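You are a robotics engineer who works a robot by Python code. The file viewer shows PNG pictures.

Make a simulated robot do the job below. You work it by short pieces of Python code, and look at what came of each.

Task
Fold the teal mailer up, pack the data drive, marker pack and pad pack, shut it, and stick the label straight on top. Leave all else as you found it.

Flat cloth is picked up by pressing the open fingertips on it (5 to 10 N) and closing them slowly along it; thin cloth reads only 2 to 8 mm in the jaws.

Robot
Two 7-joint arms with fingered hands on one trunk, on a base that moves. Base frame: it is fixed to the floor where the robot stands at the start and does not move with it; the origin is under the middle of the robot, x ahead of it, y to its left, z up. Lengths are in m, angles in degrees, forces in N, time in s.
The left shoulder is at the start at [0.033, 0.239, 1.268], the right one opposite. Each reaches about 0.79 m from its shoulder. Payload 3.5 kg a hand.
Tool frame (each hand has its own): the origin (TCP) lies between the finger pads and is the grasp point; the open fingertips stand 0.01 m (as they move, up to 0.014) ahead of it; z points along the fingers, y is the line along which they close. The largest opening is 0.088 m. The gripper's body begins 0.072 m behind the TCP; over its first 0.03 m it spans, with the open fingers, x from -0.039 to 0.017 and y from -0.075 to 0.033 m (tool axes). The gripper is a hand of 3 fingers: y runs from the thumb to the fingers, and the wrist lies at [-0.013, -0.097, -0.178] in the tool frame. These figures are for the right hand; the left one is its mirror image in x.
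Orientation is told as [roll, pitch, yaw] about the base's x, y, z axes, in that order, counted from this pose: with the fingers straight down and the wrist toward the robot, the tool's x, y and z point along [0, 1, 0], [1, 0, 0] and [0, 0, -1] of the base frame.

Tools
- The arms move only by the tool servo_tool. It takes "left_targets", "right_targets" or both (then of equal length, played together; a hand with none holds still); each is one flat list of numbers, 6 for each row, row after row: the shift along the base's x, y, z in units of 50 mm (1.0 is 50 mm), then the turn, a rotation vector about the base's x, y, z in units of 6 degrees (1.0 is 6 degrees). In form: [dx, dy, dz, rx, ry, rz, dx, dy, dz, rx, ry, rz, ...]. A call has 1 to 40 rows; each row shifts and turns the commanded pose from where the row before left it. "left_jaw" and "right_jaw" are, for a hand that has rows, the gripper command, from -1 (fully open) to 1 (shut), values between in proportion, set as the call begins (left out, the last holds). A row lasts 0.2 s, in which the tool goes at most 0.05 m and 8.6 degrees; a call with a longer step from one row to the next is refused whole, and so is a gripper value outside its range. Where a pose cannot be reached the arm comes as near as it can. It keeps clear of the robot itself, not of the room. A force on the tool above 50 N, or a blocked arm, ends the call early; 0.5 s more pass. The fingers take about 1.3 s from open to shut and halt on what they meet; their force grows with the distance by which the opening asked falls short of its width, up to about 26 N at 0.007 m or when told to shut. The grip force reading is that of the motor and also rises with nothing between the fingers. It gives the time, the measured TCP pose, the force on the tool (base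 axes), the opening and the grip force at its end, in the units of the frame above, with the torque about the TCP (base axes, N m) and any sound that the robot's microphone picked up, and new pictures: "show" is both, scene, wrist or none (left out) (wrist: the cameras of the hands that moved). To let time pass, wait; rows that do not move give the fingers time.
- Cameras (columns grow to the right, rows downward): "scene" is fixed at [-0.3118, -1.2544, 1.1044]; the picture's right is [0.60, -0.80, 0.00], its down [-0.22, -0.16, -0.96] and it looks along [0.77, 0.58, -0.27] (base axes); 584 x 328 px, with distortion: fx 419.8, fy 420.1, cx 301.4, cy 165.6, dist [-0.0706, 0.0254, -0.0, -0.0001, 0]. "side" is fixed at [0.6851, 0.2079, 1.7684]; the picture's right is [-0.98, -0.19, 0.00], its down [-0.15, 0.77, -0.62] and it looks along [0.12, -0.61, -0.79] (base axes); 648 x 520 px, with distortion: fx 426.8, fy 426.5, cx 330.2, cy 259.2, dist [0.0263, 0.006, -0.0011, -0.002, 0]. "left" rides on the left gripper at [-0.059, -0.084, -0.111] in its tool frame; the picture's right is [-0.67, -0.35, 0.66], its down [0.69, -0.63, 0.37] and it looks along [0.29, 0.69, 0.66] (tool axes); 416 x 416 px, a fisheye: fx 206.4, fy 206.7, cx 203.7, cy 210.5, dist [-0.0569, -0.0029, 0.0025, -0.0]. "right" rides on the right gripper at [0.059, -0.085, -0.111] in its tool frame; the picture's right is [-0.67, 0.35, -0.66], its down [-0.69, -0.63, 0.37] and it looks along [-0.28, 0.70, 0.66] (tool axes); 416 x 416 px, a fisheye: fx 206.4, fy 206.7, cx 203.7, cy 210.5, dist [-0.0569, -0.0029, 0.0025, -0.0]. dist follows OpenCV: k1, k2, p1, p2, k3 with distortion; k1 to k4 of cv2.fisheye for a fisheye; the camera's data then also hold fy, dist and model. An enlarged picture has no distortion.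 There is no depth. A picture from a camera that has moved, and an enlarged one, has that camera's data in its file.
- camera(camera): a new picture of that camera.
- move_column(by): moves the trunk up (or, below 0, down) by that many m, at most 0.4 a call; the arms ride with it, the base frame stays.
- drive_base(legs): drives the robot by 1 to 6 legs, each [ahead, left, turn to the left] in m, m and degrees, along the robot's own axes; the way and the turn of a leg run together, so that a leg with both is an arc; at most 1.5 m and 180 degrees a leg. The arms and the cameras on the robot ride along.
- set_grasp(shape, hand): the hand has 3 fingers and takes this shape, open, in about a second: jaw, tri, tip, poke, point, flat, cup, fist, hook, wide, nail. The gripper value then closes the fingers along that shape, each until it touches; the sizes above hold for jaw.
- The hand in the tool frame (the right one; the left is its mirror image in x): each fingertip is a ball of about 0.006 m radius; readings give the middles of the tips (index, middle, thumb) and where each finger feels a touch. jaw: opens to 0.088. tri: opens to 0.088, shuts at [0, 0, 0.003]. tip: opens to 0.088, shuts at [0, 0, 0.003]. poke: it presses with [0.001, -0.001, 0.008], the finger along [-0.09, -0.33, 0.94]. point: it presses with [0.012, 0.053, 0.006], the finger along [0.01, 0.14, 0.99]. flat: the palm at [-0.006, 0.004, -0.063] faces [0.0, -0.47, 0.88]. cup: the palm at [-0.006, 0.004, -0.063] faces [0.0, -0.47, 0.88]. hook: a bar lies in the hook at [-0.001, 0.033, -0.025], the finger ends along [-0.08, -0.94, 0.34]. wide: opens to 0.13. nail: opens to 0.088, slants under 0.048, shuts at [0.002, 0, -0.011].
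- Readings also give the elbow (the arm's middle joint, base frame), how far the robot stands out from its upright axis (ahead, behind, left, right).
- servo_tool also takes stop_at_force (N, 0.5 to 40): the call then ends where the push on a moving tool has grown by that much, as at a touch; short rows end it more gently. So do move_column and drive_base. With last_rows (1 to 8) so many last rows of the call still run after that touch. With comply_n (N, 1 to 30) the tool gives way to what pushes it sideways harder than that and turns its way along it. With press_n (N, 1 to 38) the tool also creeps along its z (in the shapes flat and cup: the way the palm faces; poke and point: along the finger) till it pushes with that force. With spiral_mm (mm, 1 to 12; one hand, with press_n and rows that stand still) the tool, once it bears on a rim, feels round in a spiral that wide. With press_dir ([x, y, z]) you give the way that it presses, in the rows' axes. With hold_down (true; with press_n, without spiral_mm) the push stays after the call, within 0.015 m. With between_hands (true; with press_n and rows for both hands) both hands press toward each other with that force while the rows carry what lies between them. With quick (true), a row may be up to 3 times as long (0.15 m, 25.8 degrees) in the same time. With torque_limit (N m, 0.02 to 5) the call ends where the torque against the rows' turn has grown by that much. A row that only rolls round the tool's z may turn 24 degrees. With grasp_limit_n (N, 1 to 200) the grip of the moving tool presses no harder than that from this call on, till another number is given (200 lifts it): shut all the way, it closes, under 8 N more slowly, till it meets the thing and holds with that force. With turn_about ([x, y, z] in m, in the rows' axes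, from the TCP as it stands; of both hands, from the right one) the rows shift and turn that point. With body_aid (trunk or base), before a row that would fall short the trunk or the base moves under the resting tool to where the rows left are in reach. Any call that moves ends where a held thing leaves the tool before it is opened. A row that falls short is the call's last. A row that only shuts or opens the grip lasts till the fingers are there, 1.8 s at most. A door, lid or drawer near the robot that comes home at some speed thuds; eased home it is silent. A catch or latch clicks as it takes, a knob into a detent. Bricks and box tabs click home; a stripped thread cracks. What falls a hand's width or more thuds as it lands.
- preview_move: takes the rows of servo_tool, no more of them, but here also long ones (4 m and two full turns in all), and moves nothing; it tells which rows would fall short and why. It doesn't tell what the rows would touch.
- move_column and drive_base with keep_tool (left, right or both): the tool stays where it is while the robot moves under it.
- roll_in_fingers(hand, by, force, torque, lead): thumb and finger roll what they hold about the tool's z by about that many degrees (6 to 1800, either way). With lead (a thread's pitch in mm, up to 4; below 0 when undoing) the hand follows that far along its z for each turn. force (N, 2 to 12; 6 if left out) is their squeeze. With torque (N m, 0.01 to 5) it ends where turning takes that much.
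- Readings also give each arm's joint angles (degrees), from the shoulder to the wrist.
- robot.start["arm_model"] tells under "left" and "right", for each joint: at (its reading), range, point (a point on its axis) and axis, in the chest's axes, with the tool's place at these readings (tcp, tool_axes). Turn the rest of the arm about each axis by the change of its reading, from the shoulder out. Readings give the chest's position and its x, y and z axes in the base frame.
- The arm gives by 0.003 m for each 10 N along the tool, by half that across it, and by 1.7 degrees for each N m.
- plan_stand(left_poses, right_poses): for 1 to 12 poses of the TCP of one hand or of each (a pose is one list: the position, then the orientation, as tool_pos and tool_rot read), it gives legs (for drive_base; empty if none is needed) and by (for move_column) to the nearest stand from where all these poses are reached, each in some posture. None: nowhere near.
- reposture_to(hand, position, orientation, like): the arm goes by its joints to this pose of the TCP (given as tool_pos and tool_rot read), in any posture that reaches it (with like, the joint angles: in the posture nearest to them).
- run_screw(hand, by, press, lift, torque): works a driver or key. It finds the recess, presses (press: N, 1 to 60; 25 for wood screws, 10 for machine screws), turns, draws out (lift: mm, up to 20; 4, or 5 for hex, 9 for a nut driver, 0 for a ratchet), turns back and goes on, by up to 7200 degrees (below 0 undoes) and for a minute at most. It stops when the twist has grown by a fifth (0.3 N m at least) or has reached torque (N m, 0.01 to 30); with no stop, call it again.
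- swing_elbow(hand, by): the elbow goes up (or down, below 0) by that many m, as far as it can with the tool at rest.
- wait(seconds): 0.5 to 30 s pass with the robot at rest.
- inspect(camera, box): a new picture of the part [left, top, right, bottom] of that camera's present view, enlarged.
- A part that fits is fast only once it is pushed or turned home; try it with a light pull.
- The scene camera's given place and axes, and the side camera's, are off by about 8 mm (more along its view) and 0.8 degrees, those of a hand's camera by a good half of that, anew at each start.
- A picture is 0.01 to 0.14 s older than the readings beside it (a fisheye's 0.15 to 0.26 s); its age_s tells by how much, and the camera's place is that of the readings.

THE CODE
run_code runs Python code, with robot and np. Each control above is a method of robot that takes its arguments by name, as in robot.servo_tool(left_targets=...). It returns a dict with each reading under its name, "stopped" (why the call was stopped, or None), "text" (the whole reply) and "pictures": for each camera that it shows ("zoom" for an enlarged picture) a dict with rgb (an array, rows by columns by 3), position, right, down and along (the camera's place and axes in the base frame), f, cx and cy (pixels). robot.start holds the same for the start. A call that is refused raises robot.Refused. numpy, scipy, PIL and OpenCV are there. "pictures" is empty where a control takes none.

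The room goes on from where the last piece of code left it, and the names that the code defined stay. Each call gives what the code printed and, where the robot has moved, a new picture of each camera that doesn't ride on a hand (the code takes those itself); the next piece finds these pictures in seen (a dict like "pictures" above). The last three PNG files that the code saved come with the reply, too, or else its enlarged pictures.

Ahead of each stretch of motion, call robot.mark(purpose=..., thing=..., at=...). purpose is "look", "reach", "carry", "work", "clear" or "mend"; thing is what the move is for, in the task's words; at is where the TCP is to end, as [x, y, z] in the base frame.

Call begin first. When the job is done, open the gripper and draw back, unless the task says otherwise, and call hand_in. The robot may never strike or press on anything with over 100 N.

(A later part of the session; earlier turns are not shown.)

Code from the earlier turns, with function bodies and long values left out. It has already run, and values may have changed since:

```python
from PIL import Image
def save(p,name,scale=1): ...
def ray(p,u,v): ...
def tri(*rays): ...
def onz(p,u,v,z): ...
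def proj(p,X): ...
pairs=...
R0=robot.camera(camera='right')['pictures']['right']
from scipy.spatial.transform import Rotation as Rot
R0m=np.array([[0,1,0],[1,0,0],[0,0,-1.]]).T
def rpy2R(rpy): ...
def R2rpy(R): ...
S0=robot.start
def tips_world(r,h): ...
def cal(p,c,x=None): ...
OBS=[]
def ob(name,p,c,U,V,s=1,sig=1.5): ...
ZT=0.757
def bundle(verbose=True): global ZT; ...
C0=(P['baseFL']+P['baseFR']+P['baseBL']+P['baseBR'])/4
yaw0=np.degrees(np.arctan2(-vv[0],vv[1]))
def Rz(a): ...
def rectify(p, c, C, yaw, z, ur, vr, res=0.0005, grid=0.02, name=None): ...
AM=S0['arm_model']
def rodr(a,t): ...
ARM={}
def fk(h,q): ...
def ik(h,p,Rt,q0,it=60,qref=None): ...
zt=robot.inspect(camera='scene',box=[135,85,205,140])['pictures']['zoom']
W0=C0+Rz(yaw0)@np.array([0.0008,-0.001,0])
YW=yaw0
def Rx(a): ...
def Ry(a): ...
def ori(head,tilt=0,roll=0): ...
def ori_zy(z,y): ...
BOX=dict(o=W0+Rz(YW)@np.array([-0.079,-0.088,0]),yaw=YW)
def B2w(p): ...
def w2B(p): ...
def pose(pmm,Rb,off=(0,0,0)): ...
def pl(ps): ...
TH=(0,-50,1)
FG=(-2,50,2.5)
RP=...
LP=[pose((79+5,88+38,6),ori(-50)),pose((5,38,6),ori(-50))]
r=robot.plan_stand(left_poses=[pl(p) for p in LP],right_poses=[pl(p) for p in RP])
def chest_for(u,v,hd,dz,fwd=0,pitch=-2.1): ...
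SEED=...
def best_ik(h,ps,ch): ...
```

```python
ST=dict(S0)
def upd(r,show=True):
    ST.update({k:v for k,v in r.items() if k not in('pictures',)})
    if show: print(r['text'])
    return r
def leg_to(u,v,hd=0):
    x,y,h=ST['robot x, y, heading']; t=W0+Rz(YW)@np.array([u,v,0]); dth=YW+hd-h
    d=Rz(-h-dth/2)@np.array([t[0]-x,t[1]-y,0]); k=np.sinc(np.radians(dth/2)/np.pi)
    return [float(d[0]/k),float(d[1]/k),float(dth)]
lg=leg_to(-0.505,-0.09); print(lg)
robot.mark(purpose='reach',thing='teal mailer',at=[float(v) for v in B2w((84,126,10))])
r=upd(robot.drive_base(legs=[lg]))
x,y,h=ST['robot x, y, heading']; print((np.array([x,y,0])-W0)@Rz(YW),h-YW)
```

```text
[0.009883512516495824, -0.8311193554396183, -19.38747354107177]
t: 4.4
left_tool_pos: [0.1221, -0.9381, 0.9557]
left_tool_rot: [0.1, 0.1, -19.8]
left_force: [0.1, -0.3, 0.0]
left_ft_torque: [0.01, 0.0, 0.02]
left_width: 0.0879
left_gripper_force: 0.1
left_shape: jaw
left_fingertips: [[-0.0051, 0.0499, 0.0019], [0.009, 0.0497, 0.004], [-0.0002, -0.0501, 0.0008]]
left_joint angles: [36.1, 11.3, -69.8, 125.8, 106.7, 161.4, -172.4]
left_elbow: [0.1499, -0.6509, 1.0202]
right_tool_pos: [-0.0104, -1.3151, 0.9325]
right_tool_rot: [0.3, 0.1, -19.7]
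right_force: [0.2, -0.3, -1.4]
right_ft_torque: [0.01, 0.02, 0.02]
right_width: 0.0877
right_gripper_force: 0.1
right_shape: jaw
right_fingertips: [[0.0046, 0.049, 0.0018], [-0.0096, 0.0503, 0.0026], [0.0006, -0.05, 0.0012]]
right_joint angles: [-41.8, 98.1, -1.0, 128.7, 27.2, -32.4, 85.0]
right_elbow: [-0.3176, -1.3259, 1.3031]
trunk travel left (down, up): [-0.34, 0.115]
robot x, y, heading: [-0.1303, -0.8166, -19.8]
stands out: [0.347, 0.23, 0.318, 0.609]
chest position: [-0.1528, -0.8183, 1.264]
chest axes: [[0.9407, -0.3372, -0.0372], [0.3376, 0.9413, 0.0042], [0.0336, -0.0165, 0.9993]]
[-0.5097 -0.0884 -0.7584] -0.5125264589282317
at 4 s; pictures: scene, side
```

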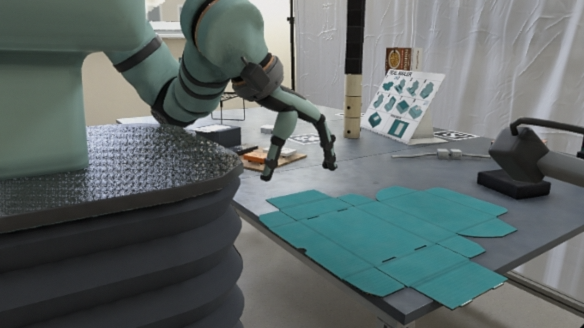

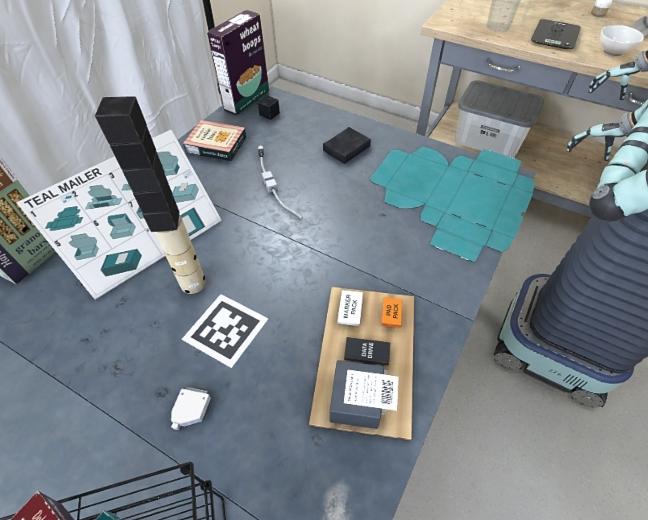

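```python
def W2w(p): return W0+Rz(YW)@(np.array(p,float)/1000)
def w2W(p): return (np.array(p,float)-W0)@Rz(YW)*1000
def look(c,pts,pad=8,minsz=30):
    """enlarged picture of camera c around world points"""
    p=robot.camera(camera=c)['pictures'][c]
    px=proj(cal(p,c),pts); H,Wd=p['rgb'].shape[:2]
    l,t=px.min(0)-pad; r_,b=px.max(0)+pad
    box=[int(max(0,l)),int(max(0,t)),int(min(Wd,r_)),int(min(H,b))]
    return robot.inspect(camera=c,box=box)['pictures']['zoom']
cor=[W2w((u,v,3)) for u in(-150,150) for v in(-270,270)]
L1=robot.camera(camera='left')['pictures']['left']; R1=robot.camera(camera='right')['pictures']['right']
Image.fromarray(np.hstack([L1['rgb'],R1['rgb']])).resize((1664,832),Image.LANCZOS).save('a.png')
zl1=look('left',[W2w((u,v,3)) for u in(-150,90) for v in(-200,200)]); zr1=look('right',cor)
rectify(zl1,'left',W0,YW,ZT+.003,(-0.18,0.22),(-0.3,0.3),name='b.png')
rectify(zr1,'right',W0,YW,ZT+.003,(-0.18,0.22),(-0.3,0.3),name='c.png')
```

```text
at 4 s; pictures: a.png, b.png, c.png
```

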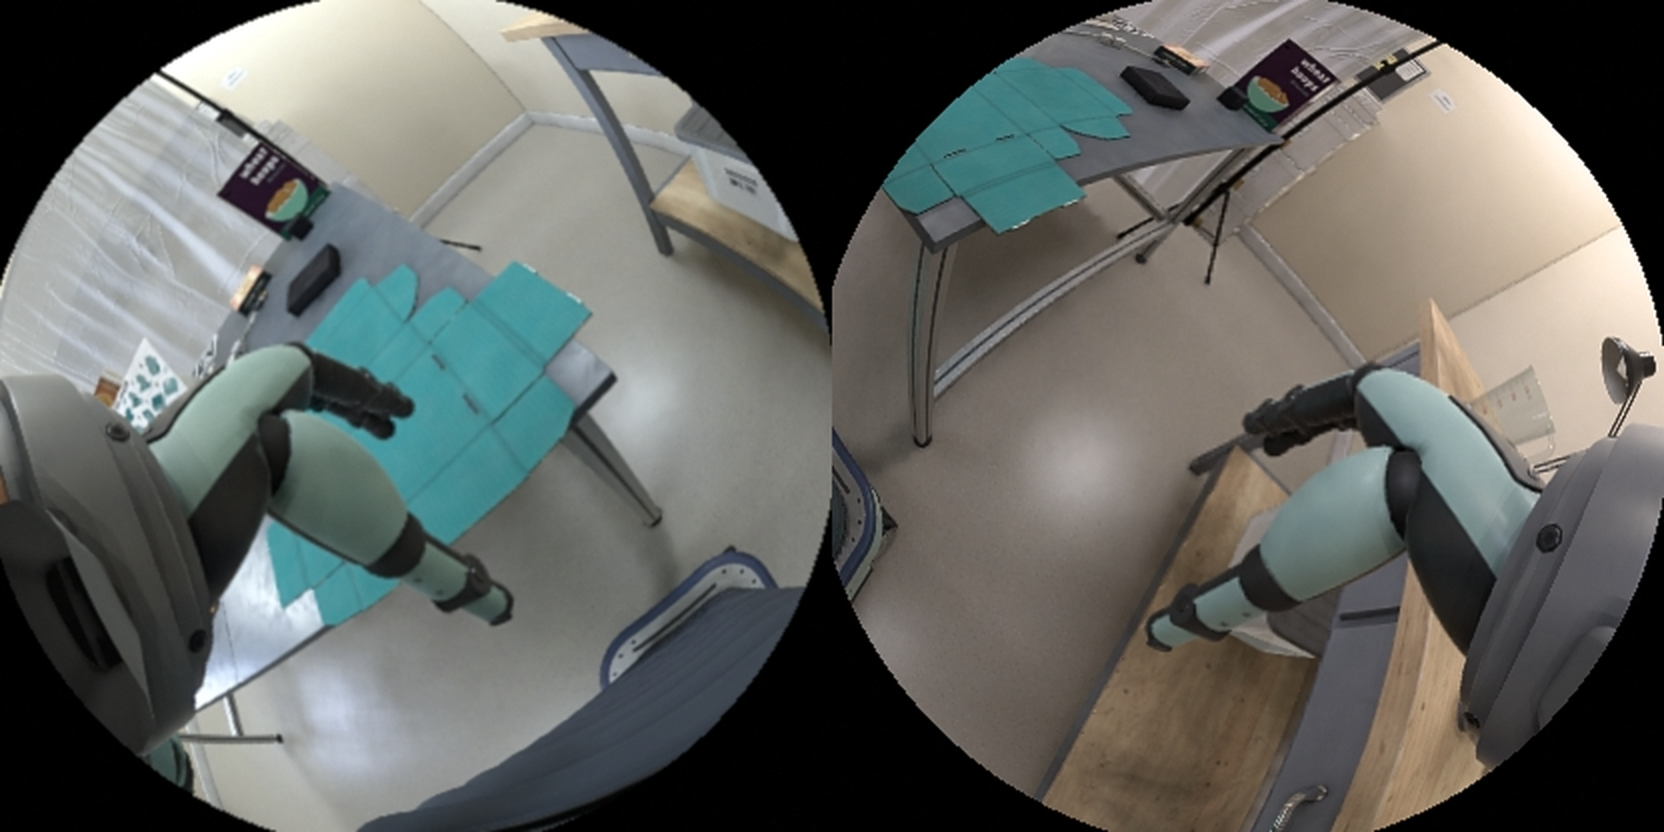

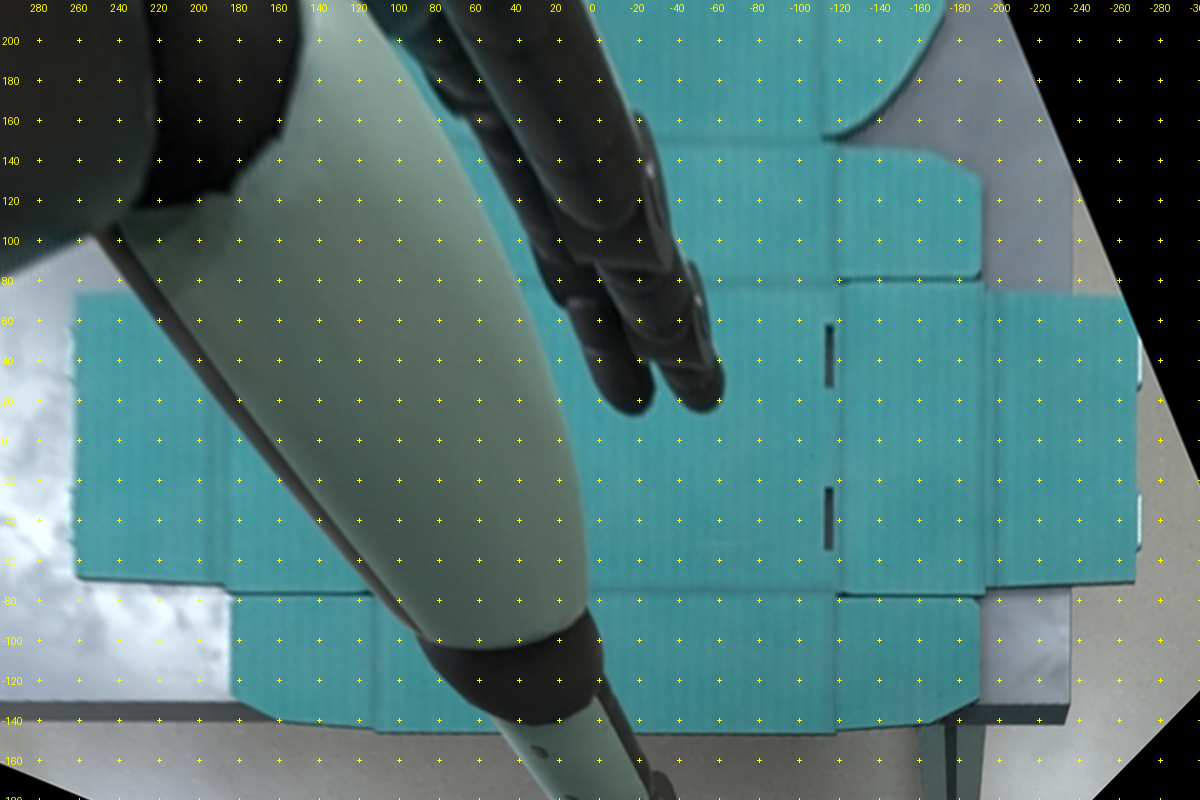

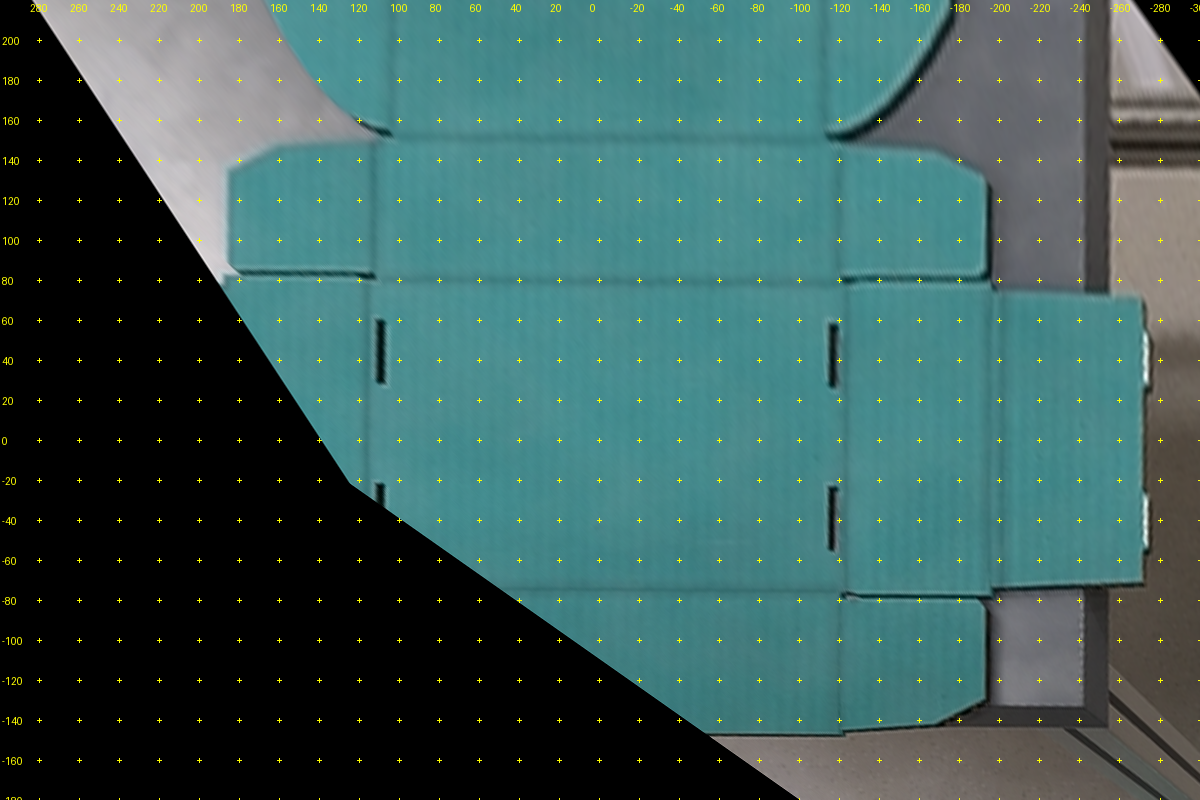

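```python
def obr(n,p,c,px,py,ur1=0.22,vr1=0.3,res=0.0005,z=None,sig=1.0):
    X=W0+Rz(YW)@np.array([ur1-py*res,vr1-px*res,0.003]); u,v=proj(cal(p,c),X)[0]; OBS.append((n,p,c,u,v,sig))
for n,a in dict(baseFR=(839,594),baseBR=(838,281),RinF=(1135,580),LinF=(78,577),LinB=(76,296),baseFL=(372,592),lidBR=(823,137),tableC=(1071,704)).items(): obr(n,zl1,'left',*a,sig=0.7)
for n,a in dict(baseFR=(843,594),baseBR=(843,279),baseBL=(374,275),RinF=(1143,580),RinB=(1143,298),lidBR=(828,134),lidBL=(391,133),tableC=(1085,706)).items(): obr(n,zr1,'right',*a,sig=0.7)
P=bundle()
for k in pairs: print(k,w2W(P[k]))
```

```text
scene [ 0.0116 -0.0032 -0.0021] [ 0.1216  0.2814 -0.1638]
side [-0.0003  0.0031 -0.    ] [-0.2431  0.3635  0.2769]
left [-0.0041 -0.     -0.0062] [-0.0028 -0.2629 -0.0491]
right [ 0.0015 -0.0029 -0.001 ] [ 0.047  -0.1111 -0.3361]
ZT 0.756307198409513 rms 0.494919109075911
[]
baseFL [-76.0979 116.4062   0.9972]
baseFR [ -76.1867 -118.5108    0.9909]
baseBL [ 81.7942 116.0974   1.04  ]
baseBR [  80.6472 -118.3197    1.0518]
LinF [-69.3729 263.6242   1.0812]
LinB [ 72.3531 264.8841   0.9091]
RinF [ -67.7832 -267.9643    0.7025]
RinB [  74.201  -268.0408    0.8052]
lidBL [152.4338 108.1237   0.8825]
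lidBR [ 152.7126 -110.7554    1.006 ]
tableC [-128.7289 -236.3497   -2.3184]
at 4 s; pictures: none, as the robot has not moved
```

```python
C0=(P['baseFL']+P['baseFR']+P['baseBL']+P['baseBR']+P['LinF']+P['LinB']+P['RinF']+P['RinB'])/8
vv=(P['LinB']-P['RinB'])+(P['LinF']-P['RinF']); YW=np.degrees(np.arctan2(-vv[0],vv[1]))
W0=C0.copy(); W0[2]=ZT; print(W0,YW,w2W(P['tableC']))
BOX=dict(o=W0.copy(),yaw=YW)
r=upd(robot.move_column(by=-0.14))
```

```text
[ 0.3818 -0.9037  0.7563] -19.102449047665502 [-131.931  -234.4469   -0.2443]
t: 6.7
left_tool_pos: [0.122, -0.9366, 0.8154]
left_tool_rot: [0.4, 0.2, -19.7]
left_force: [-0.3, 0.5, -0.1]
left_ft_torque: [0.01, -0.02, 0.0]
left_width: 0.0879
left_gripper_force: 0.0
left_shape: jaw
left_fingertips: [[-0.0051, 0.0499, 0.0019], [0.009, 0.0497, 0.004], [-0.0002, -0.0501, 0.0008]]
left_joint angles: [73.0, 14.9, -89.4, 130.8, 134.9, 162.9, -132.0]
left_elbow: [0.2729, -0.728, 0.9825]
right_tool_pos: [-0.0103, -1.3122, 0.7935]
right_tool_rot: [0.0, 0.2, -19.7]
right_force: [0.0, 0.2, 0.5]
right_ft_torque: [0.03, 0.02, 0.0]
right_width: 0.0877
right_gripper_force: 0.1
right_shape: jaw
right_fingertips: [[0.0046, 0.049, 0.0018], [-0.0096, 0.0503, 0.0026], [0.0006, -0.05, 0.0012]]
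right_joint angles: [-51.2, 77.4, 19.9, 133.7, 42.8, -38.0, 58.0]
right_elbow: [-0.357, -1.2958, 1.1143]
trunk travel left (down, up): [-0.2, 0.255]
robot x, y, heading: [-0.1301, -0.8161, -19.8]
stands out: [0.427, 0.23, 0.306, 0.596]
chest position: [-0.112, -0.8285, 1.121]
chest axes: [[0.9275, -0.3322, -0.1717], [0.3374, 0.9414, 0.0016], [0.1611, -0.0594, 0.9851]]
at 7 s; pictures: scene, side
```

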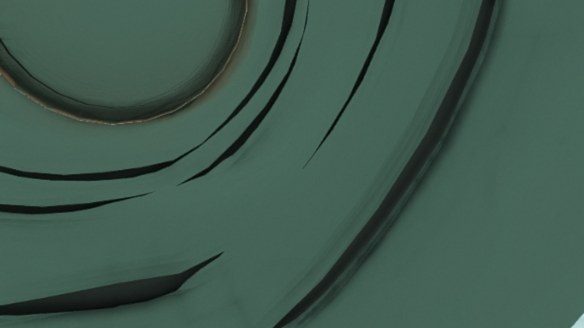

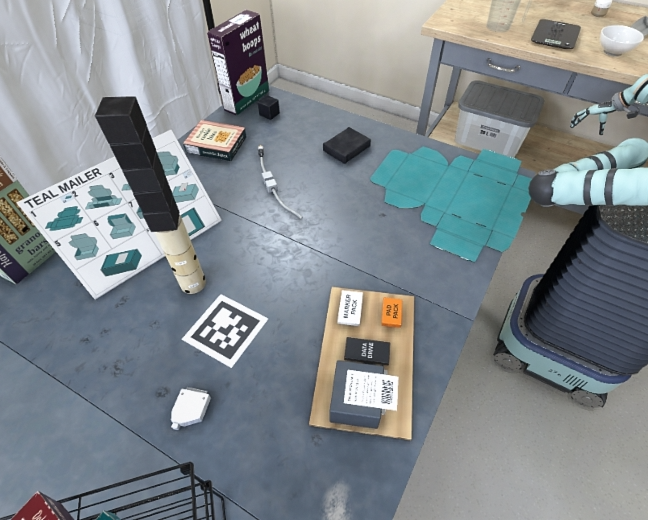

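```python
from scipy.spatial.transform import Slerp
from scipy.interpolate import PchipInterpolator
def cur(h): return np.array(ST[h+'_tool_pos'],float),rpy2R(ST[h+'_tool_rot'])
def ang(Ra,Rb): return np.degrees(np.linalg.norm(Rot.from_matrix(Rb@Ra.T).as_rotvec()))
def path(wps,step=35,dstep=7,n=None,smooth=True,ease=True):
    """poses through the way points (first = start), evenly timed"""
    ps=np.array([w[0] for w in wps]); Rs=Rot.from_matrix([w[1] for w in wps])
    d=[max(np.linalg.norm(ps[i+1]-ps[i])*1000/step,ang(wps[i][1],wps[i+1][1])/dstep,1e-3) for i in range(len(wps)-1)]
    s=np.concatenate([[0],np.cumsum(d)])
    if n is None: n=int(np.ceil(s[-1]*(1.18 if ease else 1)))+(1 if ease else 0)
    t=np.linspace(0,1,n+1)[1:]
    if ease: t=t-0.18*np.sin(2*np.pi*t)/(2*np.pi)
    t=np.clip(t*s[-1],0,s[-1])
    pp=PchipInterpolator(s,ps)(t) if smooth and len(wps)>2 else np.stack([np.interp(t,s,ps[:,k]) for k in range(3)],1)
    RR=Slerp(s,Rs)(t).as_matrix()
    return [(pp[i],RR[i]) for i in range(n)]
def rows(start,poses):
    out=[]; p,R=start
    for q,Q in poses:
        out+=list((q-p)/0.05)+list(np.degrees(Rot.from_matrix(Q@R.T).as_rotvec())/6); p,R=q,Q
    return [float(v) for v in out]
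def chest():
    U,_,Vt=np.linalg.svd(np.array(ST['chest axes']).T); return np.array(ST['chest position']),U@Vt
def sim(h,poses,q=None,every=3,quiet=False):
    ch=chest(); q=np.array(ST[h+'_joint angles'],float) if q is None else q
    for i,ps in enumerate(poses):
        q,e,m,pts=ik(h,(ps[0]-ch[0])@ch[1],ch[1].T@ps[1],q,it=14)
        if not quiet and(i%every==every-1 or i==len(poses)-1 or e>0.003): print(h,i,'e%.3f m%.0f'%(e,m),q.round(),'elbowB',w2B(ch[0]+ch[1]@pts[3]).round())
    return q
def jaw(w): return float(np.clip(1-2*w/88,-1,1))
CMD={}
def start(h): return CMD.get(h) or cur(h)
def preview(left=None,right=None):
    kw={}
    if left: kw['left_targets']=rows(start('left'),left)
    if right: kw['right_targets']=rows(start('right'),right)
    print(robot.preview_move(**kw)['text'])
def report(r,hs=('left','right')):
    print('t',r.get('t'),'stopped',r['stopped'])
    for h in hs:
        p,R=cur(h); Rb=Rz(-BOX['yaw'])@R
        print(h,'B',w2B(p).round(1),'z',Rb[:,2].round(2),'y',Rb[:,1].round(2),'F_B',(np.array(ST[h+'_force'])@Rz(BOX['yaw'])).round(1),'w',ST[h+'_width'],'grip',ST[h+'_gripper_force'],'q',np.round(ST[h+'_joint angles']))
        print('    tips',w2B(tips_world(ST,h)).round(1).tolist())
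    known=('t','left_','right_','trunk travel','robot x','stands out','chest ')
    for l in r['text'].split('\n'):
        k=l.split(':')[0]
        if not any(k==x or (x!='t' and k.startswith(x)) for x in known) or 'touch' in k or 'mean' in k or 'feel' in k: print('   |',l)
def go(left=None,right=None,quiet=False,**kw):
    if left and right:
        n=max(len(left),len(right)); left=left+[left[-1]]*(n-len(left)); right=right+[right[-1]]*(n-len(right))
    if left: kw['left_targets']=rows(start('left'),left)
    if right: kw['right_targets']=rows(start('right'),right)
    r=upd(robot.servo_tool(**kw),False)
    CMD.clear()
    if not quiet: report(r)
    return r
def mark(purpose,thing,ps): robot.mark(purpose=purpose,thing=thing,at=[float(v) for v in (ps[0] if isinstance(ps,tuple) else ps)])
HL=ori(-50)
print(w2B(cur('left')[0]),w2B(cur('right')[0]))
lp=path([cur('left'),pose((-110,-40,75),ori(-22)),pose((0,36,50),HL),pose((5,38,22),HL)])
sim('left',lp); preview(left=lp)
rp=path([cur('right'),pose((-250,-330,40),ori(25,25)),pose((-265,-215,5),ori(45,50),TH)],n=len(lp))
sim('right',rp); preview(right=rp)
```

```text
[-234.7678 -116.1344   59.0928] [-236.8645 -514.3483   37.1928]
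left 2 e0.000 m10 [  64.   30.  -76.  134.  152.  134. -137.] elbowB [-181.  221.  212.]
left 5 e0.022 m0 [  42.   35.  -46.  129.  164.  110. -167.] elbowB [-258.  276.  153.]
left 6 e0.097 m0 [  38.   36.  -37.  126.  164.  102. -172.] elbowB [-273.  287.  147.]
left 7 e0.197 m0 [  40.   43.  -36.  124.  164.   91. -172.] elbowB [-267.  317.  175.]
left 8 e0.287 m0 [  46.   52.  -41.  123.  164.   81. -172.] elbowB [-253.  346.  223.]
left 9 e0.354 m0 [  58.   60.  -54.  123.  164.   71. -171.] elbowB [-234.  360.  280.]
left 10 e0.350 m0 [  81.   66.  -85.  121.  164.   50. -150.] elbowB [-205.  351.  366.]
left 11 e0.009 m0 [ 108.   47. -135.  100.  164.    9.  -59.] elbowB [-149.  250.  435.]
left hand would fall short: row 7, 8, 9, 10, 11 (row 7: joint 5, 7 at its end (1 is at the shoulder); short by 0.036 m and 6.0 degrees; another posture of the arm reaches the last pose; with body_aid the robot looks for a place from which the rows are in reach)
left fingertips at the last pose, as now bent (base frame): [[0.411, -0.917, 0.778], [0.425, -0.913, 0.777], [0.381, -0.823, 0.778]]
right 2 e0.000 m2 [-45.  62.  10. 142.  31. -35.  45.] elbowB [-614. -582.  294.]
right 4 e0.008 m0 [-42.  55.  -0. 144.  21. -28.  36.] elbowB [-630. -560.  260.]
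right 5 e0.010 m0 [-41.  52.  -6. 144.  15. -23.  31.] elbowB [-633. -550.  245.]
right 8 e0.000 m4 [-33.  48. -21. 140.   3.  -5.  20.] elbowB [-617. -534.  202.]
right 11 e0.000 m12 [-22.  45. -33. 132.  -3.   9.  13.] elbowB [-581. -524.  164.]
right hand would fall short: row 5 (row 5: joint 4 at its end (1 is at the shoulder); short by 0.012 m and 2.0 degrees; another posture of the arm reaches the last pose; with body_aid the robot looks for a place from which the rows are in reach)
right fingertips at the last pose, as now bent (base frame): [[0.117, -0.989, 0.838], [0.124, -1.001, 0.838], [0.061, -1.022, 0.763]]
at 7 s; pictures: scene, side
```

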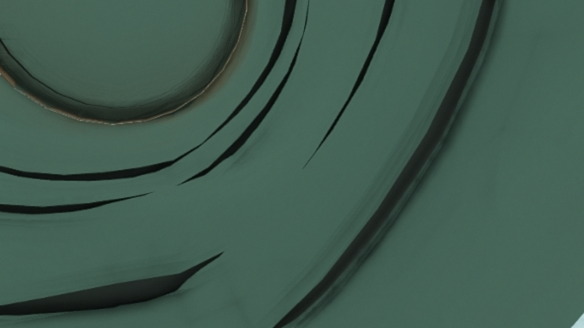

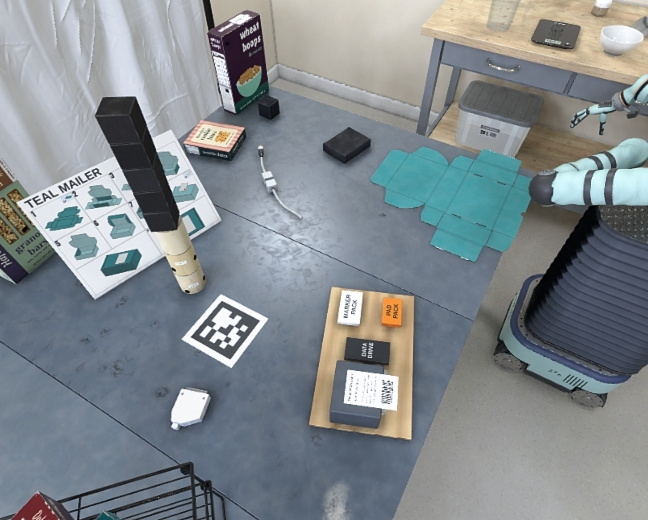

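```python
def hand_spheres(h,w=88):
    """(x,y,z,r) in mm, tool frame, jaw shape"""
    t=w/2+6; S=[]
    def cap(a,b,r0,r1,n):
        for k in np.linspace(0,1,n): S.append(list(np.array(a)*(1-k)+np.array(b)*k)+[r0+(r1-r0)*k])
    cap((0,-t,2),(0,-(t+40)/2-3,-35),6,8,8); cap((0,-(t+40)/2-3,-35),(0,-40,-68),9,12,4)
    for x0,x1 in((5,12),(-9,-15)):
        pip=((x0+x1)/2,max(t,t*0.55+24),-22)
        cap((x0,t,3),pip,6,8,6); cap(pip,(x1,24,-52),8,8,5)
    for x in(6,-10): cap((x,12,-60),(x-4,-40,-98),13,17,5)
    cap((-13,-58,-126),(-13,-70,-142),40,42,2); cap((-13,-85,-162),(-13,-97,-178),46,52,2)
    cap((59,-88,-114),(66,-104,-128),17,20,2)
    S=np.array(S,float)
    if h=='left': S[:,0]*=-1
    return S
def sph(h,ps,w=88):
    S=hand_spheres(h,w); return w2B(ps[0]+S[:,:3]/1000@ps[1].T),S[:,3]
def joint_path(h,q0,q1,n=10,w=88):
    ch=chest()
    for k in np.linspace(0,1,n+1):
        x,R,pts,_=fk(h,np.array(q0)*(1-k)+np.array(q1)*k); ps=(ch[0]+ch[1]@x,ch[1]@R)
        c,r=sph(h,ps,w); print('%.1f'%k,w2B(ps[0]).round(),'lowest',(c[:,2]-r).min().round(),'elbow',w2B(ch[0]+ch[1]@pts[3]).round())
ch=chest(); tgt=pose((0,40,100),HL)
qL,e,m,_=ik('left',(tgt[0]-ch[0])@ch[1],ch[1].T@tgt[1],[40,34,-35,95,76,-73,6]); print(qL,e,m)
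joint_path('left',ST['left_joint angles'],qL)
```

```text
[ 47.8518  48.1527 -34.7288 107.9211  83.9709 -80.8373  26.1177] 1.7501182289627833e-16 36.078875388325415
0.0 [-236. -114.   60.] lowest 51.0 elbow [-163.  131.  226.]
0.1 [-158. -167.  114.] lowest 92.0 elbow [-166.  151.  221.]
0.2 [-102. -199.  188.] lowest 156.0 elbow [-169.  172.  216.]
0.3 [ -76. -214.  261.] lowest 199.0 elbow [-174.  192.  212.]
0.4 [ -75. -218.  314.] lowest 202.0 elbow [-181.  213.  209.]
0.5 [ -88. -219.  334.] lowest 205.0 elbow [-188.  233.  207.]
0.6 [ -97. -213.  316.] lowest 207.0 elbow [-197.  254.  206.]
0.7 [ -92. -194.  267.] lowest 211.0 elbow [-207.  274.  207.]
0.8 [ -68. -148.  203.] lowest 162.0 elbow [-217.  293.  208.]
0.9 [-33. -70. 141.] lowest 116.0 elbow [-229.  312.  211.]
1.0 [  0.  40. 100.] lowest 91.0 elbow [-241.  330.  215.]
at 7 s; pictures: none, as the robot has not moved
```

```python
tgt=pose((3,38,70),HL)
qL,e,m,_=ik('left',(tgt[0]-ch[0])@ch[1],ch[1].T@tgt[1],[40,34,-35,95,76,-73,6])
mark('reach','teal mailer',pose((5,38,12),HL))
r=upd(robot.reposture_to(hand='left',position=pl(tgt)[:3],orientation=pl(tgt)[3:],like=[float(v) for v in qL]),False); report(r)
BOX0=dict(BOX)
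BOX=dict(o=W2w((-79,-88,0)),yaw=YW)
OL0=ori_zy((0.3,1,-0.05),(0.7,0,-0.7)); OL1=ori_zy((0.1,1,-0.1),(1,0,-0.15)); OE=ori(15,0,45)
seq=[cur('right'),pose((-150,-330,40),ori(25,20)),pose((-180,-110,0),ori(45,50),TH),pose((-135,-60,-10),ori(45,50),TH),pose((-100,-60,55),ori(45,50),TH),pose((-40,-60,55),ori(45,50),TH),
 pose((-70,-200,130),ori(45,30,20)),pose((100,-330,80),ori(30,0,80)),pose((250,-200,-15),OL0,FG),pose((250,-140,-10),OL0,FG),pose((200,-140,125),OL0,FG),pose((85,-140,175),OL1,FG),pose((-10,-140,150),OL1,FG),
 pose((100,-230,100),OE),pose((95,-170,35),OE),pose((30,-95,35),OE),pose((-95,-200,35),OE),pose((-30,-95,35),OE),
 pose((-40,-290,20),ori(55,50),TH),pose((-40,-250,-10),ori(55,50),TH),pose((-40,-125,130),ori(55,50),TH),pose((-20,-66,55),ori(70,30),TH),pose((0,-112,35),ori(90,0))]
preview(right=seq[1:])
q=None
for a,b in zip(seq[:-1],seq[1:]): q=sim('right',path([a,b],ease=False),q,every=99)
BOX=dict(BOX0)
```

```text
t 11.7 stopped None
left B [ 3.3 37.8 71.6] z [-0. -0. -1.] y [ 0.64 -0.77  0.  ] F_B [-0.   0.3 -0.7] w 0.088 grip 0.1 q [ 44.  45. -34. 106.  80. -79.  22.]
    tips [[31.3, -3.7, 69.7], [42.0, 5.5, 67.6], [-29.0, 76.1, 70.8]]
right B [-235.  -515.3   37.4] z [-0.  0. -1.] y [ 1.   -0.01 -0.  ] F_B [-0.   0.3  0.2] w 0.0877 grip 0.1 q [-51.  78.  20. 133.  43. -38.  58.]
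    tips [[-185.9, -511.1, 35.4], [-184.8, -525.3, 34.6], [-285.0, -514.2, 36.4]]
right hand would fall short: row 7, 8 (row 7: the arm is stretched; short by 0.013 m and 4.0 degrees; another posture of the arm reaches the last pose; with body_aid the robot looks for a place from which the rows are in reach)
right fingertips at the last pose, as now bent (base frame): [[0.252, -1.019, 0.791], [0.265, -1.023, 0.79], [0.224, -1.114, 0.791]]
right 4 e0.000 m9 [-44.  69.   6. 135.  29. -10.  27.] elbowB [-513. -509.  311.]
right 6 e0.000 m13 [-19.  42. -36. 131.   6.   7.   4.] elbowB [-493. -427.  151.]
right 1 e0.000 m20 [ -9.  32. -40. 124.   7.  -2.   5.] elbowB [-449. -385.  104.]
right 2 e0.000 m11 [ -2.  33. -36. 133.  15. -18.  13.] elbowB [-409. -390.   99.]
right 1 e0.000 m19 [  9.  33. -35. 125.  20. -18.  16.] elbowB [-349. -390.   98.]
right 4 e0.000 m9 [ 12.  93. -36. 135.  54.   5.  31.] elbowB [-333. -540.  359.]
right 8 e0.026 m1 [ 63.  40. -85.   3. -39. 132.  95.] elbowB [-120. -366.  229.]
right 0 e0.018 m0 [ 63.  38. -77.   2. -42. 126. 104.] elbowB [-118. -357.  225.]
right 1 e0.005 m10 [ 60.  41. -73.  12. -36. 111. 117.] elbowB [-127. -374.  225.]
right 9 e0.000 m11 [  74.   49. -107.   60.   43.   28.  161.] elbowB [-108. -391.  288.]
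right 1 e0.000 m23 [  77.   45. -107.   65.   61.   21.  149.] elbowB [ -95. -370.  291.]
right 4 e0.000 m33 [ 59.  63. -61.  99.  75. -20. 139.] elbowB [-168. -461.  290.]
right 5 e0.000 m22 [ 23.  65. -32. 122.  53.  -9. 103.] elbowB [-288. -499.  226.]
right 2 e0.000 m9 [ -1.  61. -22. 135.  49. -10.  96.] elbowB [-384. -498.  201.]
right 6 e0.000 m35 [  89.   75. -112.   92.    9.   27.  118.] elbowB [-164. -470.  399.]
right 2 e0.000 m44 [  77.   65. -103.   90.   16.   16.  112.] elbowB [-142. -449.  340.]
right 2 e0.000 m36 [ 65.  64. -87. 108.  28.  -8. 106.] elbowB [-160. -458.  301.]
right 4 e0.000 m18 [ 32.  87. -68. 126.  23.   1.  91.] elbowB [-294. -532.  329.]
right 3 e0.000 m24 [ 46.  66. -70. 120.  37. -20.  93.] elbowB [-215. -484.  261.]
right 9 e0.000 m41 [  3.  69. -27. 103.  -9.  43.  37.] elbowB [-363. -517.  238.]
right 1 e0.000 m41 [  6.  63. -32. 103. -10.  38.  36.] elbowB [-355. -500.  205.]
right 5 e0.000 m11 [ 21.  66. -36. 133.   4.  -5.  55.] elbowB [-294. -501.  226.]
right 3 e0.000 m27 [ 66.  60. -82. 117.  16.  -7.  54.] elbowB [-147. -442.  293.]
right 5 e0.000 m12 [ 110.   49. -135.  105.    5.   17.   65.] elbowB [ -81. -347.  447.]
at 12 s; pictures: scene, side
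```

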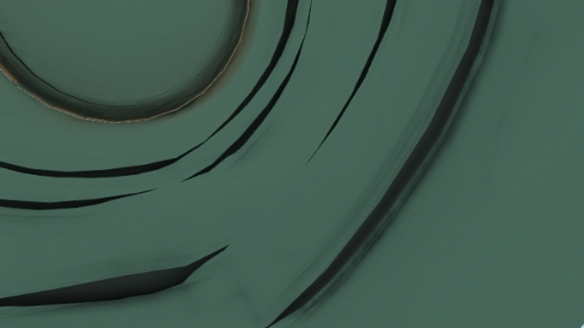

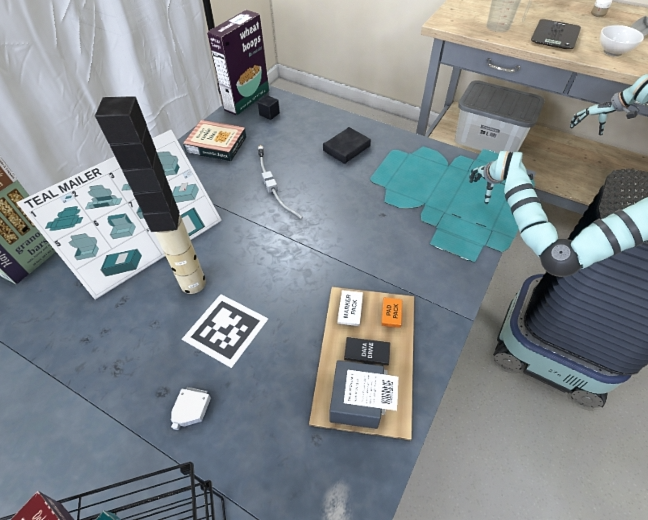

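```python
rp=path([cur('right'),pose((-215,-400,40),ori(22,20)),pose((-262,-190,-5),ori(45,50),TH)])
lp=path([cur('left'),pose((5,38,21),HL)],n=len(rp))
preview(right=rp)
go(left=lp,right=rp,left_jaw=jaw(48),right_jaw=jaw(50))
r=go(left=path([cur('left'),pose((5,38,6),HL)],n=5,ease=False),stop_at_force=3)
print(r['text'])
```

```text
every row is in reach
right fingertips at the last pose, as now bent (base frame): [[0.126, -0.965, 0.828], [0.134, -0.977, 0.828], [0.071, -0.998, 0.753]]
t 15.6 stopped None
left B [ 5.2 38.9 20.7] z [-0. -0. -1.] y [ 0.64 -0.77  0.  ] F_B [ 0.5  0.1 -0.1] w 0.0473 grip 0.1 q [ 41.  42. -35. 100.  75. -73.  16.]
    tips [[21.3, 12.4, 18.0], [30.6, 22.1, 17.8], [-15.0, 63.1, 18.7]]
right B [-240.6 -168.1   34.2] z [ 0.54  0.55 -0.64] y [0.45 0.45 0.77] F_B [ 0.1  0.  -0.1] w 0.0497 grip 0.0 q [-21.  40. -36. 130.  -6.   7.  13.]
    tips [[-228.8, -149.1, 54.9], [-218.3, -159.0, 55.6], [-253.6, -180.9, 8.1]]
   | left joints allow a turn about the tool's z of: [240.0, -120.0]
   | right joints allow a turn about the tool's z of: [50.0, -160.0]
t 16.7 stopped stopped in row 3 (left hand): the force on the tool changed by as much as was asked; the commanded pose now lies on the row's line, as far along as the tool got
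left B [ 4.9 38.1 16.7] z [-0. -0. -1.] y [ 0.64 -0.77  0.  ] F_B [-0.1 -0.3  0.4] w 0.0473 grip 0.1 q [ 40.  42. -36. 100.  74. -72.  15.]
    tips [[20.9, 11.5, 14.1], [30.3, 21.3, 13.8], [-15.3, 62.2, 14.6]]
right B [-240.3 -168.2   34.1] z [ 0.54  0.55 -0.64] y [0.45 0.45 0.77] F_B [ 0.8  0.8 -0.3] w 0.0497 grip 0.0 q [-21.  40. -36. 130.  -6.   7.  13.]
    tips [[-228.6, -149.3, 54.8], [-218.0, -159.1, 55.5], [-253.3, -181.0, 8.0]]
   | left_touch: [[-0.0078, 0.0323, 0.01], -, -]
   | left joints allow a turn about the tool's z of: [240.0, -120.0]
   | stopped in row 3 (left hand): the force on the tool changed by as much as was asked; the commanded pose now lies on the row's line, as far along as the tool got
t: 16.7
left_tool_pos: [0.3989, -0.8693, 0.773]
left_tool_rot: [-0.1, -0.1, -69.2]
left_force: [-0.2, -0.2, 0.4]
left_ft_torque: [-0.02, 0.02, 0.02]
left_width: 0.0473
left_gripper_force: 0.1
left_shape: jaw
left_fingertips: [[-0.0047, 0.0307, 0.0027], [0.0087, 0.0292, 0.0029], [0.0, -0.0315, 0.002]]
left_touch: [[-0.0078, 0.0323, 0.01], -, -]
left_joint angles: [40.3, 41.5, -35.6, 99.9, 74.3, -72.2, 15.3]
left_elbow: [0.2352, -0.5243, 0.9268]
right_tool_pos: [0.0997, -0.984, 0.7904]
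right_tool_rot: [0.5, -50.3, 25.5]
right_force: [1.0, 0.5, -0.3]
right_ft_torque: [-0.01, 0.0, -0.02]
right_width: 0.0497
right_gripper_force: 0.0
right_shape: jaw
right_fingertips: [[0.0052, 0.0298, 0.0035], [-0.0092, 0.0307, 0.0034], [0.0, -0.0317, 0.0026]]
right_joint angles: [-20.6, 39.8, -36.0, 130.2, -5.9, 7.0, 13.2]
right_elbow: [-0.3314, -1.19, 0.9031]
left joints allow a turn about the tool's z of: [240.0, -120.0]
trunk travel left (down, up): [-0.2, 0.254]
robot x, y, heading: [-0.1301, -0.8161, -19.8]
stands out: [0.567, 0.23, 0.479, 0.491]
chest position: [-0.1106, -0.8279, 1.1226]
chest axes: [[0.9272, -0.3323, -0.1726], [0.3374, 0.9414, 0.0002], [0.1624, -0.0584, 0.985]]
stopped in row 3 (left hand): the force on the tool changed by as much as was asked; the commanded pose now lies on the row's line, as far along as the tool got
at 17 s; pictures: scene, side
```

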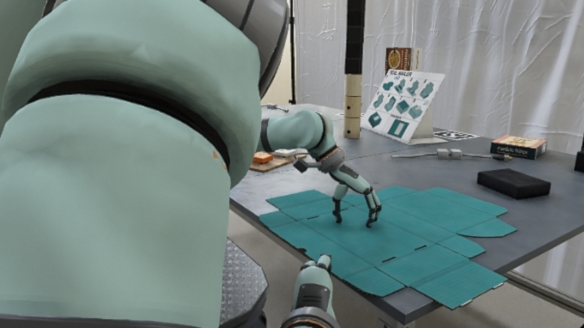

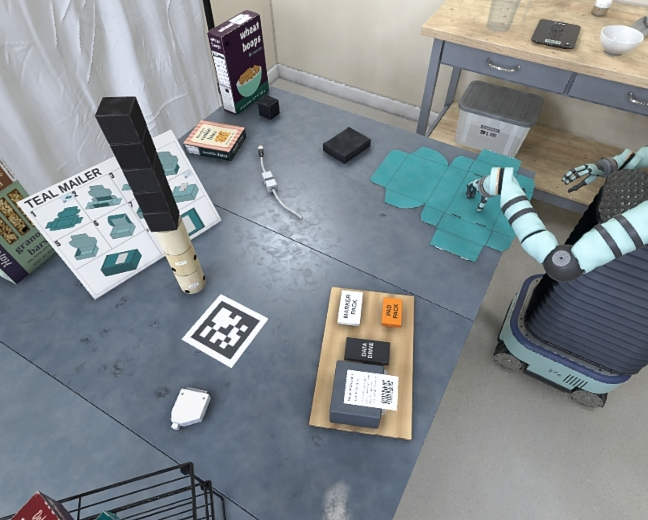

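```python
ZT=0.7600; ZT_sig=0.0002
P=bundle()
C0=(P['baseFL']+P['baseFR']+P['baseBL']+P['baseBR']+P['LinF']+P['LinB']+P['RinF']+P['RinB'])/8
vv=(P['LinB']-P['RinB'])+(P['LinF']-P['RinF']); YW=np.degrees(np.arctan2(-vv[0],vv[1]))
W0=C0.copy(); W0[2]=ZT; print(W0,YW,w2W(P['tableC']))
BOX=dict(o=W0.copy(),yaw=YW)
p0,Rl=cur('left'); d=Rz(YW)@np.array([-0.079,-0.090,0])
mark('carry','teal mailer',p0+d)
lp=[(p0,Rl)]*4+path([(p0,Rl),(p0+d,Rl)],step=14)+[(p0+d,Rl)]*2
r=go(left=lp,press_n=7,hold_down=True)
zs_=look('side',[W2w((u,v,3)) for u in(-240,300) for v in(-370,200)])
rectify(zs_,'side',W2w((-79,-90,0)),YW,ZT+.003,(-0.18,0.42),(-0.3,0.3),name='a.png')
```

```text
scene [ 0.0111 -0.0041 -0.0007] [ 0.2239  0.2938 -0.3507]
side [-0.0006  0.0045 -0.002 ] [-0.1069  0.3729  0.3197]
left [-0.0054 -0.0007 -0.0081] [ 0.0164 -0.3947 -0.0534]
right [ 0.003  -0.0042 -0.0035] [ 0.067  -0.0727 -0.3287]
ZT 0.7598802291900028 rms 0.5305696604411334
[]
[ 0.3818 -0.9032  0.7599] -19.148195605196427 [-131.7874 -234.575    -0.3695]
t 20.5 stopped None
left B [-72.5 -52.2  12.7] z [ 0. -0. -1.] y [ 0.64 -0.76  0.01] F_B [2.2 3.1 8.1] w 0.0455 grip 0.4 q [ 38.  33. -43. 113.  59. -82.  37.]
    tips [[-55.8, -75.8, 9.9], [-46.5, -68.7, 9.6], [-90.9, -29.3, 11.1]]
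right B [-240.4 -168.7   30.7] z [ 0.54  0.54 -0.64] y [0.46 0.45 0.77] F_B [ 0.5  0.2 -1.4] w 0.0497 grip 0.0 q [-20.  40. -36. 130.  -6.   7.  13.]
    tips [[-228.6, -149.7, 51.4], [-218.1, -159.6, 52.1], [-253.5, -181.5, 4.7]]
   | left_mean force: [2.51, 1.63, 7.04]
   | left_touch: [[-0.0076, 0.0305, 0.0099], [0.0072, 0.0281, 0.0105], [-0.0015, -0.0332, 0.0095]]
   | right_mean force: [0.04, -0.2, 0.08]
   | left joints allow a turn about the tool's z of: [270.0, -80.0]
at 21 s; pictures: scene, side, a.png
```

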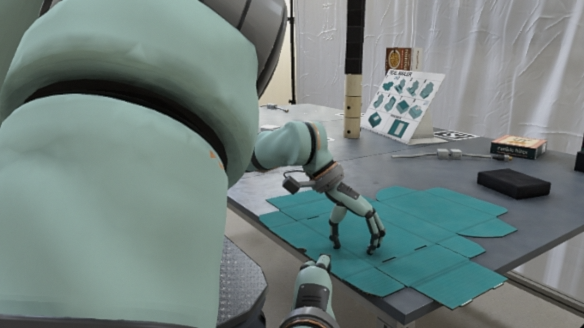

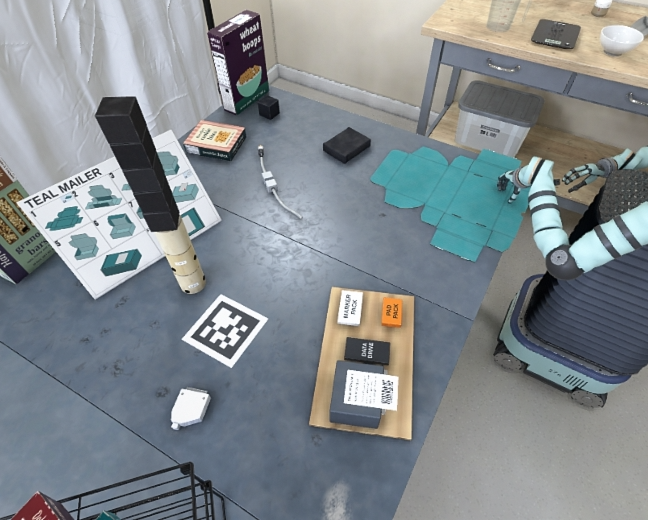

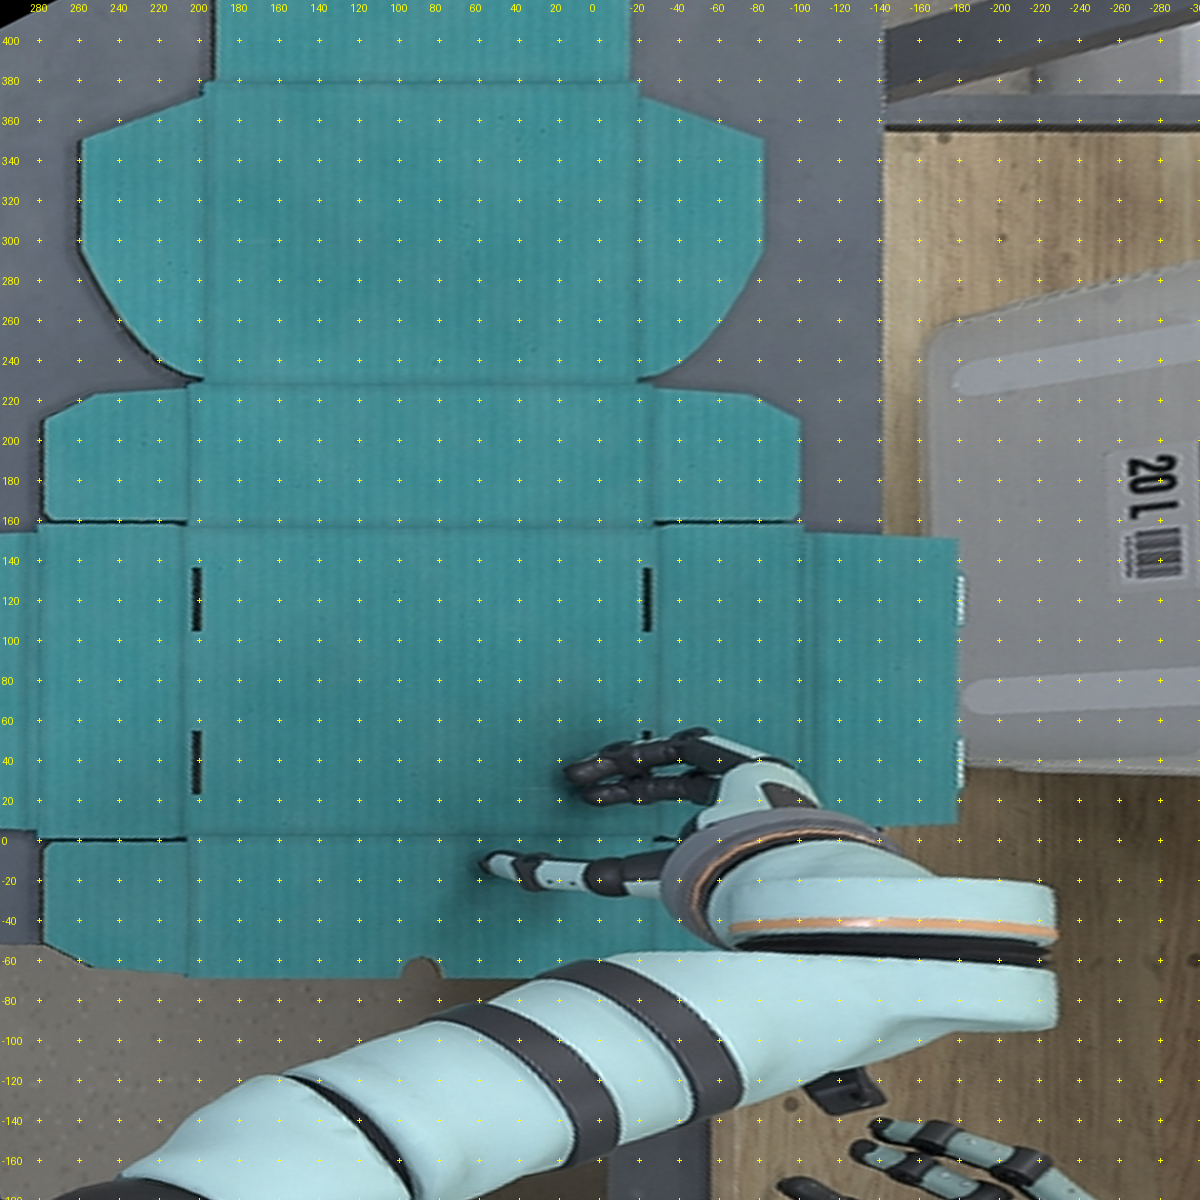

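```python
OP=ori_zy((0.4,1,0),(0,0,-1))
def slerpR(A,B,k): return Rot.from_rotvec(Rot.from_matrix(B@A.T).as_rotvec()*k).as_matrix()@A
OM=ori_zy((0.6,0.8,-0.35),(0.8,-0.6,0))
print(ang(ori(45,50),OM),ang(OM,OP))
rp=path([cur('right'),pose((-185,-285,45),OM),pose((-72,-296,2),OP)],step=40,dstep=7.8,ease=False)
print(len(rp)); sim('right',rp); preview(right=rp)
for ps in rp[::2]:
    c,r_=sph('right',ps,50)
    # clearance to the table and blank
    dx=np.maximum(-147-c[:,0],0); dy=np.maximum(-235-c[:,1],0); dz=np.maximum(c[:,2]-3,0)
    d1=(np.sqrt(dx**2+dy**2+dz**2)-r_).min()
    dx=np.maximum(np.abs(c[:,0])-72,0); dy=np.maximum(-269-c[:,1],0); dz=np.abs(c[:,2]-1.5)
    print(w2B(ps[0]).round(),round(d1),round((np.sqrt(dx**2+dy**2+dz**2)-r_).min()))
```

```text
88.11639953517437 90.07772604335476
23
right 2 e0.000 m15 [-26.  37. -28. 129.   6.  11.  23.] elbowB [-604. -495.  151.]
right 5 e0.000 m15 [-29.  34. -21. 129.  19.   8.  34.] elbowB [-622. -479.  152.]
right 8 e0.000 m14 [-32.  27. -15. 130.  32.  -3.  45.] elbowB [-639. -446.  145.]
right 11 e0.000 m11 [-32.  16.  -7. 133.  42. -23.  62.] elbowB [-644. -398.  129.]
right 14 e0.000 m10 [-24.  17.   0. 134.  55. -51.  90.] elbowB [-604. -412.  107.]
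right 17 e0.000 m17 [-13.  23.   3. 127.  71. -69. 114.] elbowB [-544. -448.   93.]
right 20 e0.000 m31 [ -1.  30.   1. 113.  90. -78. 130.] elbowB [-478. -480.   96.]
right 22 e0.000 m35 [  7.  34.  -4. 101. 103. -79. 137.] elbowB [-434. -496.  105.]
every row is in reach
right fingertips at the last pose, as now bent (base frame): [[0.222, -1.16, 0.733], [0.212, -1.151, 0.732], [0.218, -1.157, 0.795]]
[-235. -183.   34.] 77 143
[-225. -209.   39.] 68 132
[-215. -232.   42.] 59 120
[-205. -253.   44.] 57 109
[-195. -270.   45.] 63 100
[-186. -283.   45.] 70 95
[-176. -292.   44.] 73 89
[-161. -299.   40.] 71 76
[-142. -303.   33.] 68 62
[-120. -304.   24.] 68 47
[ -96. -302.   14.] 60 36
[ -72. -296.    2.] 49 32
at 21 s; pictures: scene, side
```

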